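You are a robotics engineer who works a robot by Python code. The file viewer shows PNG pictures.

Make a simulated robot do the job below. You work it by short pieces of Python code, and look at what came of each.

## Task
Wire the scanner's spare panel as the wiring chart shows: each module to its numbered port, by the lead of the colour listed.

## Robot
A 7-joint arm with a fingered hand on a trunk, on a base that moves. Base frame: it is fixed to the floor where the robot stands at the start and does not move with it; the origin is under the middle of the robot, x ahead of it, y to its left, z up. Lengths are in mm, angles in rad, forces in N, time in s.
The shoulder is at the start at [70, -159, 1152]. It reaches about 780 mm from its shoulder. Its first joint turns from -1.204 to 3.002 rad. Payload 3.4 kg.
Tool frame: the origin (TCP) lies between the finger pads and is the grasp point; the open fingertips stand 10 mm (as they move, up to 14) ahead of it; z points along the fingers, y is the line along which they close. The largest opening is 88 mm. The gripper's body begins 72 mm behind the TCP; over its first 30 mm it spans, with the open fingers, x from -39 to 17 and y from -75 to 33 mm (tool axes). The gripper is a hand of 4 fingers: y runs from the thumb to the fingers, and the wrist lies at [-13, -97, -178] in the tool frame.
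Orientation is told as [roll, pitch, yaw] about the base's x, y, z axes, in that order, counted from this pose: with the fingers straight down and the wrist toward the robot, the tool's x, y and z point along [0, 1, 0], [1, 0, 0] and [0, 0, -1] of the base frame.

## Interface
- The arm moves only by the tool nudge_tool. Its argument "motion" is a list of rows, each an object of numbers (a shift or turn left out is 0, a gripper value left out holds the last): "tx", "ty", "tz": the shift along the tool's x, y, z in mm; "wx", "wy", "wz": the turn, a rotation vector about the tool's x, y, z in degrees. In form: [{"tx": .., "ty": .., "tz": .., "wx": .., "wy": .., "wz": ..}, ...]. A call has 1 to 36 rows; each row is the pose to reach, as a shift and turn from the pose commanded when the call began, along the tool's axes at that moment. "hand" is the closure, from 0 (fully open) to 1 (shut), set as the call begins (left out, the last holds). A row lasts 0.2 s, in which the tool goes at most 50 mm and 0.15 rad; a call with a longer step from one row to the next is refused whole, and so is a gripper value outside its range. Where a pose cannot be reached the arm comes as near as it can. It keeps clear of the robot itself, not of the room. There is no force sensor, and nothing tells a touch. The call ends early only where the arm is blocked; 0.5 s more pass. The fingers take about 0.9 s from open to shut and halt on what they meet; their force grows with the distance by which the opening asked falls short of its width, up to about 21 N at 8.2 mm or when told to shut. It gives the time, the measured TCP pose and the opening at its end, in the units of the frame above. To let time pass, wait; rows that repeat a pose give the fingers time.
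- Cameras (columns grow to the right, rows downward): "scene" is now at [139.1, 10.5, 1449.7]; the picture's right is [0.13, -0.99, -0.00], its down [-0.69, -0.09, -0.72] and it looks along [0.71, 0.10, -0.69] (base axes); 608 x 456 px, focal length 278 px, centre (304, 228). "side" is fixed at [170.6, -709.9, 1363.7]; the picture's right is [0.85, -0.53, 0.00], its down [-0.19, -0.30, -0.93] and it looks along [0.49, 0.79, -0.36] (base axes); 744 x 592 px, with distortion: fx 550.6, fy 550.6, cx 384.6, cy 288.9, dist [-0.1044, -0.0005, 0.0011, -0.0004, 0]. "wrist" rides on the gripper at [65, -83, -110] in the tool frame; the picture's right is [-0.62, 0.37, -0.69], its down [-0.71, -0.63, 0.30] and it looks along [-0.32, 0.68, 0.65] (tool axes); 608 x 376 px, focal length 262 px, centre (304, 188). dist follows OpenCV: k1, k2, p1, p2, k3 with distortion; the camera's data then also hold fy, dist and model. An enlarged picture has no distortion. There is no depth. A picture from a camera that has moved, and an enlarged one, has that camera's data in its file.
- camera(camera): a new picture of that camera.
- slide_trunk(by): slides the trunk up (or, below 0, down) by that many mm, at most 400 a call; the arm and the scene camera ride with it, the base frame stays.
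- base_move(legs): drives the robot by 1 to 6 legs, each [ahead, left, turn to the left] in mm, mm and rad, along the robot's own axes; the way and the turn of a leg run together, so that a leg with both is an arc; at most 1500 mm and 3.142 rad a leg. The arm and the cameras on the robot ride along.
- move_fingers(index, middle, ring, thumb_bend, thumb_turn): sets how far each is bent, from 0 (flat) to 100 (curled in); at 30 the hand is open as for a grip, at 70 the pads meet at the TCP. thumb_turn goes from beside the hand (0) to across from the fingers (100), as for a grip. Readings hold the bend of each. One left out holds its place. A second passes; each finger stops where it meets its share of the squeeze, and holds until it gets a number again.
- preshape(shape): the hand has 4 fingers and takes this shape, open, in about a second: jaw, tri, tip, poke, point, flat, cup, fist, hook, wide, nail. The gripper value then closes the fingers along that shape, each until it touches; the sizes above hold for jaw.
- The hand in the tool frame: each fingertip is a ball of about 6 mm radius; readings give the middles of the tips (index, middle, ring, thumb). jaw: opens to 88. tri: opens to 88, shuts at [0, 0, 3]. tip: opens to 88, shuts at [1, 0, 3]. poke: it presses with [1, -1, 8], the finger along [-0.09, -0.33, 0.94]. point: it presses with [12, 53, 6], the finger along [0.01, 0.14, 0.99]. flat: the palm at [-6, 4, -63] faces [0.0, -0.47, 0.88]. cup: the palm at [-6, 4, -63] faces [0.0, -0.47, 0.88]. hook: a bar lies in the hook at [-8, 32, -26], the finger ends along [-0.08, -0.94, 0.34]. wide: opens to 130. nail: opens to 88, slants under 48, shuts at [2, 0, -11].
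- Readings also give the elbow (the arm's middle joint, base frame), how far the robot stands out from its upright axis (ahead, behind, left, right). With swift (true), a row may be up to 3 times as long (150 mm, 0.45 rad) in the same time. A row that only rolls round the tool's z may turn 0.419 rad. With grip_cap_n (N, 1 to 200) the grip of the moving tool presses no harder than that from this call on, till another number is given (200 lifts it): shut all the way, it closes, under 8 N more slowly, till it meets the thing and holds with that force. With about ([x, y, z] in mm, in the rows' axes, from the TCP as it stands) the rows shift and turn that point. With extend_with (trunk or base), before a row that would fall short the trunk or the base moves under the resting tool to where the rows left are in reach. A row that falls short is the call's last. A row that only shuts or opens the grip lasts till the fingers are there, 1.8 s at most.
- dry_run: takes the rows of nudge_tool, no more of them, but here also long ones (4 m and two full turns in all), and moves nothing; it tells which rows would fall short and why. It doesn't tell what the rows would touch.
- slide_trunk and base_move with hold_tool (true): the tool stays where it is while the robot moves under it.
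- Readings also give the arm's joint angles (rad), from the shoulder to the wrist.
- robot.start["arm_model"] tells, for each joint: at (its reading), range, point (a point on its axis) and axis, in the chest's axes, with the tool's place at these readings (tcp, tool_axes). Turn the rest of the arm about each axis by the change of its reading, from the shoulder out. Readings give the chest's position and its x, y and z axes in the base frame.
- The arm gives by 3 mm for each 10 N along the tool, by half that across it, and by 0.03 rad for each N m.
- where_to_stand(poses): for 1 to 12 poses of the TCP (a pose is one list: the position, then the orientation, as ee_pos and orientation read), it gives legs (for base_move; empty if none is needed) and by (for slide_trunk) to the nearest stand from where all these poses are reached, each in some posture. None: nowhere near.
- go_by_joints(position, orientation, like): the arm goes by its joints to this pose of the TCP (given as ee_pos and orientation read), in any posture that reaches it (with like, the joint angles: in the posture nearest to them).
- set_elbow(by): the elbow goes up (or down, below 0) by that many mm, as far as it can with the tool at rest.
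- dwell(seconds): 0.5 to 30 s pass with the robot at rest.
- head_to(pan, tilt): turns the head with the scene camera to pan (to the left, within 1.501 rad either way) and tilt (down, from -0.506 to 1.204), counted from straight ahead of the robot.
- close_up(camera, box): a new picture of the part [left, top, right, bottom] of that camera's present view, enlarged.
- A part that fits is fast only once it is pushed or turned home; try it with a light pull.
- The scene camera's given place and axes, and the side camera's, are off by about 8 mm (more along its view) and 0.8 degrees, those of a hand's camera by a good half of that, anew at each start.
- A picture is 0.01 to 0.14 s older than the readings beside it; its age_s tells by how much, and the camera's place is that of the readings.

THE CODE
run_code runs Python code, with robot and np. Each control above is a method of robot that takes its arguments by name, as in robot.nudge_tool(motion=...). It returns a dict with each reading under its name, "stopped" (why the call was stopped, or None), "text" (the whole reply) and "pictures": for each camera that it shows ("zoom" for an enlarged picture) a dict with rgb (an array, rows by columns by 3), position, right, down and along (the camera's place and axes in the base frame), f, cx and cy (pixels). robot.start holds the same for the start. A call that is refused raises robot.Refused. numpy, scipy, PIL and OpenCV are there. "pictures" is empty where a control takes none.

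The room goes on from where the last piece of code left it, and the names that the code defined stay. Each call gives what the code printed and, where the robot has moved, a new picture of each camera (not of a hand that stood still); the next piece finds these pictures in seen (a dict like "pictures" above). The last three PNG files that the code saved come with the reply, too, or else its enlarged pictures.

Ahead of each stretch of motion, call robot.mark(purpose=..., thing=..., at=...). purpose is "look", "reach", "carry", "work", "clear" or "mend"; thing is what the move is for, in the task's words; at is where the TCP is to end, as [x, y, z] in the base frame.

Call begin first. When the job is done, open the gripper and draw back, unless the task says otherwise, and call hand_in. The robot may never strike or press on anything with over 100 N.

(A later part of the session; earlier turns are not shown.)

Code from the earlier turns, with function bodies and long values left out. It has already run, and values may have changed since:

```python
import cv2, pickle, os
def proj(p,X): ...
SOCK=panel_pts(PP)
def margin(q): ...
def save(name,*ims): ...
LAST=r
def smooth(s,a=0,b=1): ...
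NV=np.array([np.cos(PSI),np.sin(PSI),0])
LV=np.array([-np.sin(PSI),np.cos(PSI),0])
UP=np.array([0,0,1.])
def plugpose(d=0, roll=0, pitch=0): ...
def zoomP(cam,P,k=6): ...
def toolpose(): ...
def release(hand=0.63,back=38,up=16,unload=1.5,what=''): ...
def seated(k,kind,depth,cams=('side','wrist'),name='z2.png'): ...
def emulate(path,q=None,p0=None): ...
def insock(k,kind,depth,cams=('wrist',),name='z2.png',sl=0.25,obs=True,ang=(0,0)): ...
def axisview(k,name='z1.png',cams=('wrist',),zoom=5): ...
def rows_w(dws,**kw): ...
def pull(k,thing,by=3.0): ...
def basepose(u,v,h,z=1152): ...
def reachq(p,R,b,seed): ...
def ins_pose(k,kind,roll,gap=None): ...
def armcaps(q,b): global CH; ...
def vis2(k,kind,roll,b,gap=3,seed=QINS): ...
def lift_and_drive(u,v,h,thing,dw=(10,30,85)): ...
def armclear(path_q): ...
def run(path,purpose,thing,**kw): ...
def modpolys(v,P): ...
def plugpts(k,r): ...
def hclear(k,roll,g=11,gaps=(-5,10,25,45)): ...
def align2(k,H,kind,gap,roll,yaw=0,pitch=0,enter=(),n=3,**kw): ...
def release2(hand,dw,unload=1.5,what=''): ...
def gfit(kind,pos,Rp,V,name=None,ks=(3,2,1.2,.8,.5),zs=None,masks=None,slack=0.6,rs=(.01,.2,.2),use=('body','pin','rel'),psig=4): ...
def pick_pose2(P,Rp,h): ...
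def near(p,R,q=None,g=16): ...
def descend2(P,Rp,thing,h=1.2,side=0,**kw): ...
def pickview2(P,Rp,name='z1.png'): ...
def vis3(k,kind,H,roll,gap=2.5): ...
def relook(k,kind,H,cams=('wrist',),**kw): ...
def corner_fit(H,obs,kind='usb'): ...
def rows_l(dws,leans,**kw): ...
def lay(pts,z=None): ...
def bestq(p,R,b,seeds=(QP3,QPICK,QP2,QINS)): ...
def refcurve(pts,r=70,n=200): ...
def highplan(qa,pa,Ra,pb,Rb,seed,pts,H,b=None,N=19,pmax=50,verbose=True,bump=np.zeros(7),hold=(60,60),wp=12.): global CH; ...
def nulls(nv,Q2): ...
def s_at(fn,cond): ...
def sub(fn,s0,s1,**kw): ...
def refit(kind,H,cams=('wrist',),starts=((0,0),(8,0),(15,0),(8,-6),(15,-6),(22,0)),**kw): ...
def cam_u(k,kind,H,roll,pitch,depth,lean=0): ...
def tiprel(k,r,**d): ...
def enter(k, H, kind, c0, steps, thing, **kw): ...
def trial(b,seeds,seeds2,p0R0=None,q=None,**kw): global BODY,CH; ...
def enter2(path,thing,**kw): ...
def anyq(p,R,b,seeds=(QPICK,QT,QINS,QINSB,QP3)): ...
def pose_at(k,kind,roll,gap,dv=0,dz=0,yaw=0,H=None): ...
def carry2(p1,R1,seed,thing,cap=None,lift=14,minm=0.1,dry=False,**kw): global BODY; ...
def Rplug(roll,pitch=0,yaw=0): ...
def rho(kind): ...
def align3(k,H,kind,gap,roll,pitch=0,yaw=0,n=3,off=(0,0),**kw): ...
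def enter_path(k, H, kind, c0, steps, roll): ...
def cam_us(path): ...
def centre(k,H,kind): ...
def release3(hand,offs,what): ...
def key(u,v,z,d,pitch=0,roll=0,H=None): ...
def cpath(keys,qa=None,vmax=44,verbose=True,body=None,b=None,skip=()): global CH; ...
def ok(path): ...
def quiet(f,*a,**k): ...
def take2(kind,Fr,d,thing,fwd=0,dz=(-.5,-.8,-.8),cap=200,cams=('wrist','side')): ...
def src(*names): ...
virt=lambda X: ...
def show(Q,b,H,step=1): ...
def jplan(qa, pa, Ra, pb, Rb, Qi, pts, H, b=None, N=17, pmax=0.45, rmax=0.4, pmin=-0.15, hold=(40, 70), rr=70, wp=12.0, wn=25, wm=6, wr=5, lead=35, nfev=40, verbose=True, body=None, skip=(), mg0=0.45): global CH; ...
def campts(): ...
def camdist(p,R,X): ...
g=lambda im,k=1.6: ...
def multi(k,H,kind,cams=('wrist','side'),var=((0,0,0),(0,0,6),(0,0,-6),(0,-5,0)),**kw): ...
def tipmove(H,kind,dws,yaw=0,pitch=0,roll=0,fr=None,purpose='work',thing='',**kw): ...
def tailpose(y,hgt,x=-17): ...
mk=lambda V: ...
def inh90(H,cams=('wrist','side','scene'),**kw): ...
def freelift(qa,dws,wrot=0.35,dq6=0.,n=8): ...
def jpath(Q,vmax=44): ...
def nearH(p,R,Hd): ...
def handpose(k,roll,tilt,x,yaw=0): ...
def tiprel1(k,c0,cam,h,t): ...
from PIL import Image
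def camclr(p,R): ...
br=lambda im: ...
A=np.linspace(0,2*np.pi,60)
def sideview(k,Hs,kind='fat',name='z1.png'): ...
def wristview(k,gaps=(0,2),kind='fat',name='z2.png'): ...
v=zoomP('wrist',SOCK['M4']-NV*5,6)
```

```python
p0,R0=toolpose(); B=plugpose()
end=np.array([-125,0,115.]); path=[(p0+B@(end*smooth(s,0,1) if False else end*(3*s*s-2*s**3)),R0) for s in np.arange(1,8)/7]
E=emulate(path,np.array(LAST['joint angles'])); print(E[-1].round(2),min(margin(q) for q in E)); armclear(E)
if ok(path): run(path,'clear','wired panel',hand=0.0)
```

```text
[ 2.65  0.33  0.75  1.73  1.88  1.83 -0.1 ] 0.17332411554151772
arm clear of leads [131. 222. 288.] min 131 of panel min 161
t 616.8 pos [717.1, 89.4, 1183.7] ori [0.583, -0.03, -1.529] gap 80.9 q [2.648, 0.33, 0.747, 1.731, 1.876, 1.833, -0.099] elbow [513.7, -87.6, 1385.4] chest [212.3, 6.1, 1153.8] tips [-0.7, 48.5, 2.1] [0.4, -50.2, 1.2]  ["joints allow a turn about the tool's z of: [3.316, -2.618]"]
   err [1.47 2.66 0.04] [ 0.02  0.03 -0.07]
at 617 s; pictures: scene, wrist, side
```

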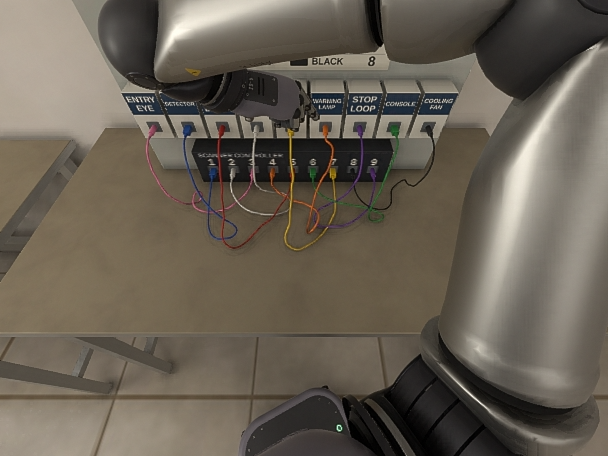

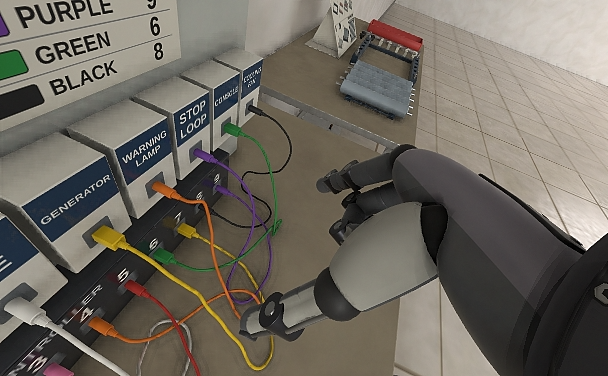

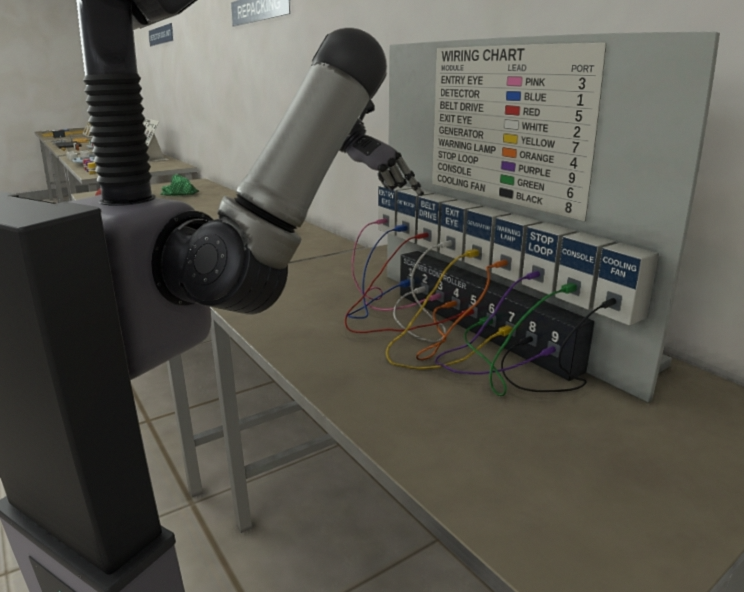

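```python
usb={'M1','P1','M4','P7','M7','P6'}; tiles=[]
for k in ['M%d'%i for i in range(9)]+['P%d'%i for i in range(1,10)]:
    v=zoomP('side',SOCK[k]-NV*12,6); sc=np.linalg.norm(SOCK[k]-v['position'])/v['f']*7.0
    im=cv2.resize(np.clip(v['rgb']*1.7,0,255).astype(np.uint8),None,fx=sc,fy=sc,interpolation=cv2.INTER_CUBIC); P=SOCK[k]
    C=P+5.9*(np.cos(A)[:,None]*LV+np.sin(A)[:,None]*UP) if k not in usb else np.array([P+a_*7.4*LV+b_*5.76*UP for a_,b_ in((-1,-1),(-1,1),(1,1),(1,-1))])
    hull=cv2.convexHull((proj(v,np.r_[C,C-NV*26])*sc*8).astype(np.int32)); cv2.polylines(im,[hull],True,(0,255,255),1,cv2.LINE_AA,3)
    c=(proj(v,P-NV*12)*sc).astype(int); t=np.ascontiguousarray(im[c[1]-110:c[1]+110,c[0]-160:c[0]+160]); cv2.putText(t,k,(4,20),0,.7,(255,0,0),2); tiles.append(t)
Image.fromarray(np.vstack([np.hstack(tiles[i:i+3]) for i in (0,3,6)])).save('z1.png')
Image.fromarray(np.vstack([np.hstack(tiles[i:i+3]) for i in (9,12,15)])).save('z2.png')
vs=robot.close_up(camera='side',box=[335,35,665,410])['pictures']['zoom']; Image.fromarray(br(vs['rgb'])).resize((int(vs['rgb'].shape[1]*1.8),int(vs['rgb'].shape[0]*1.8)),Image.LANCZOS).save('z3.png')
```

```text
at 622 s; pictures: z1.png, z2.png, z3.png
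```

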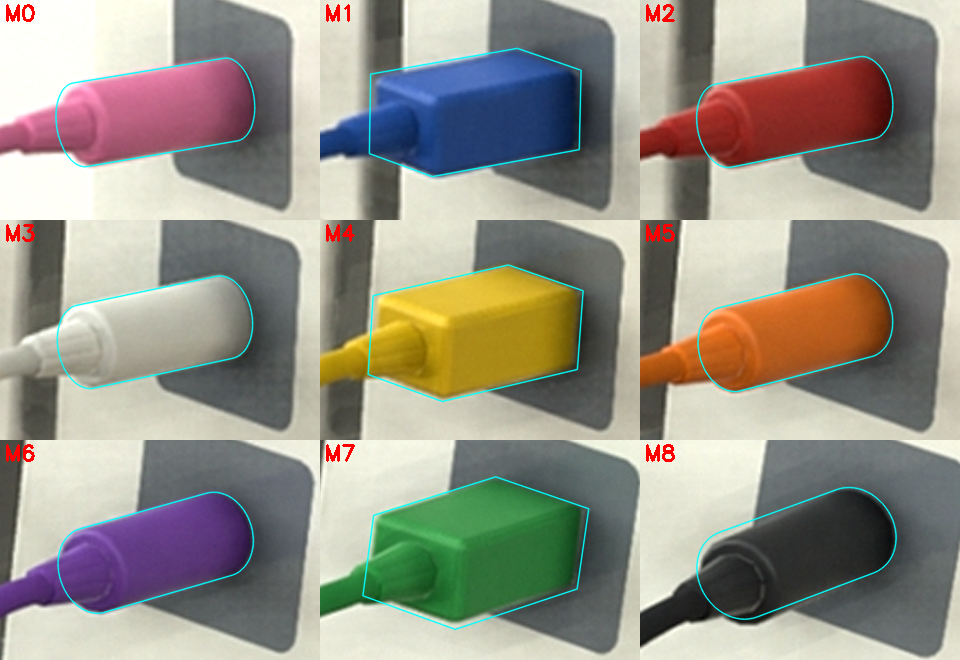

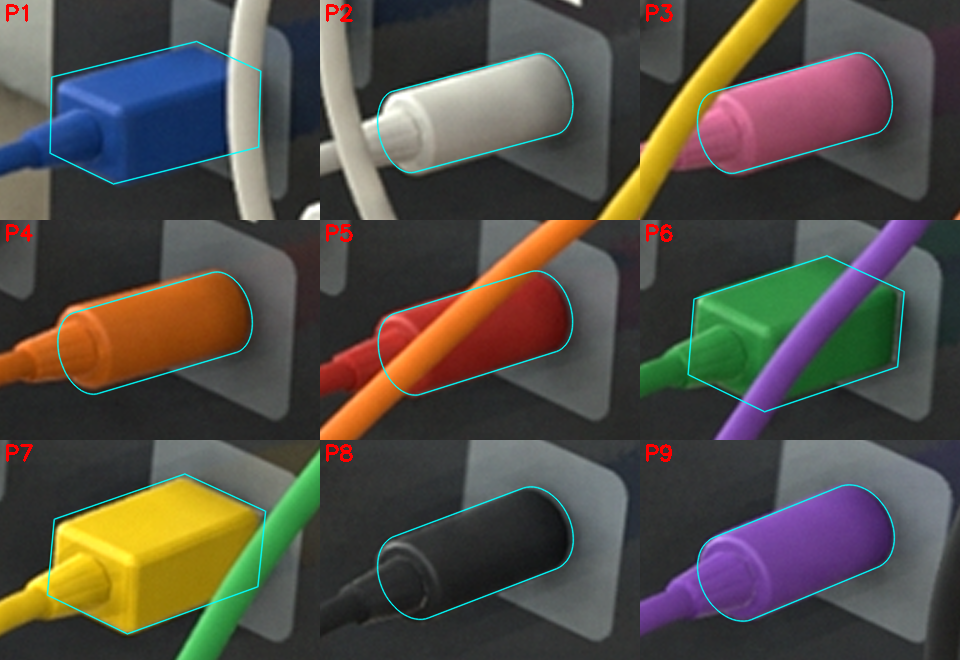

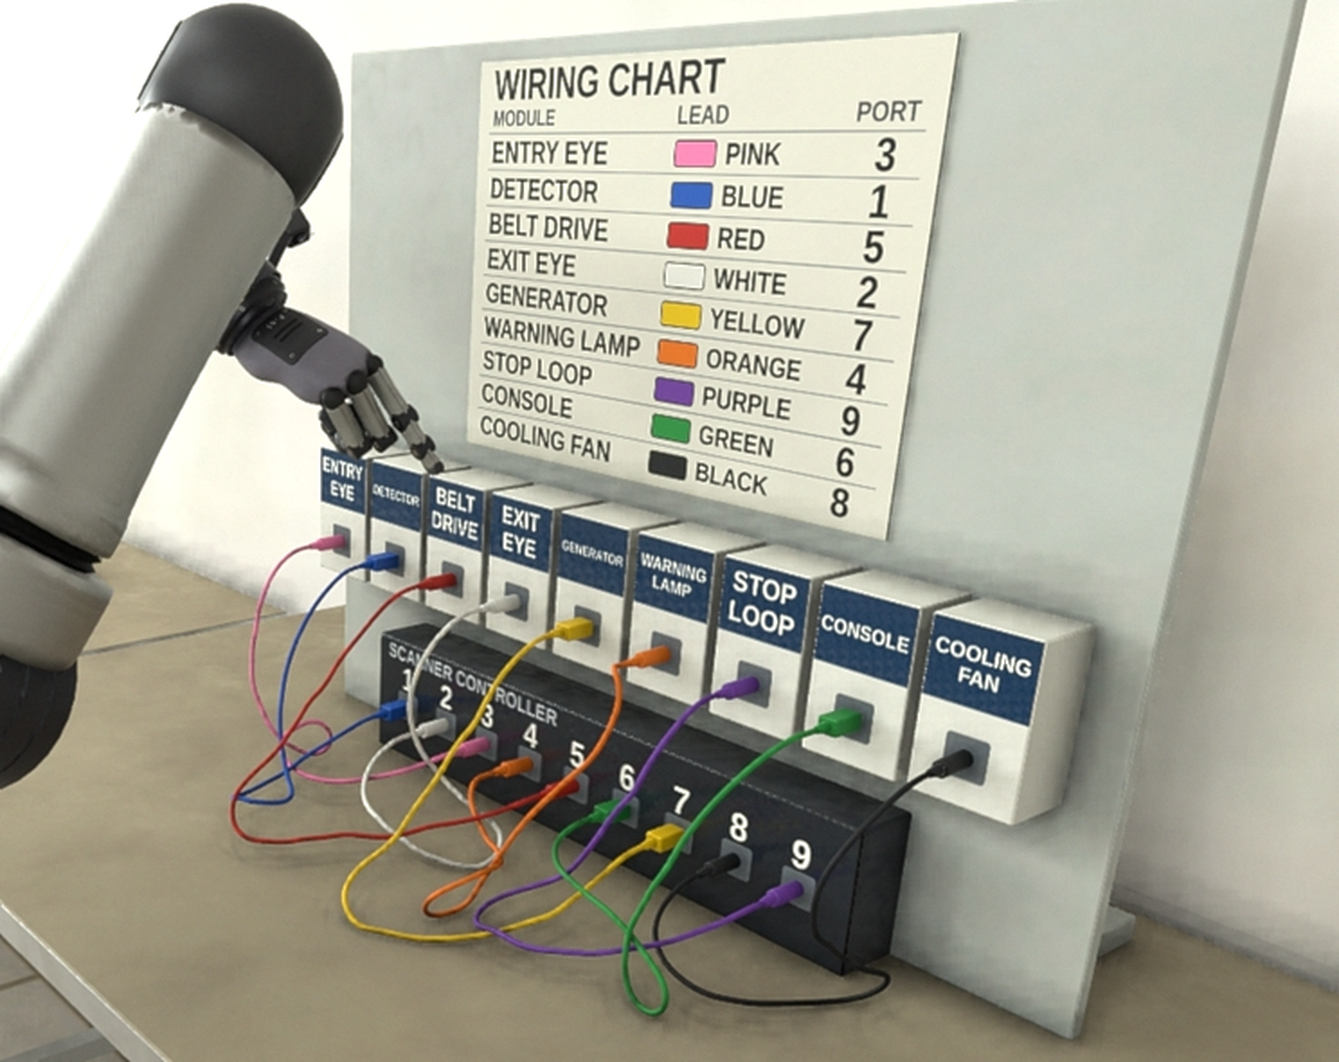

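Request:
hand_in()

```text
Handed in.
```

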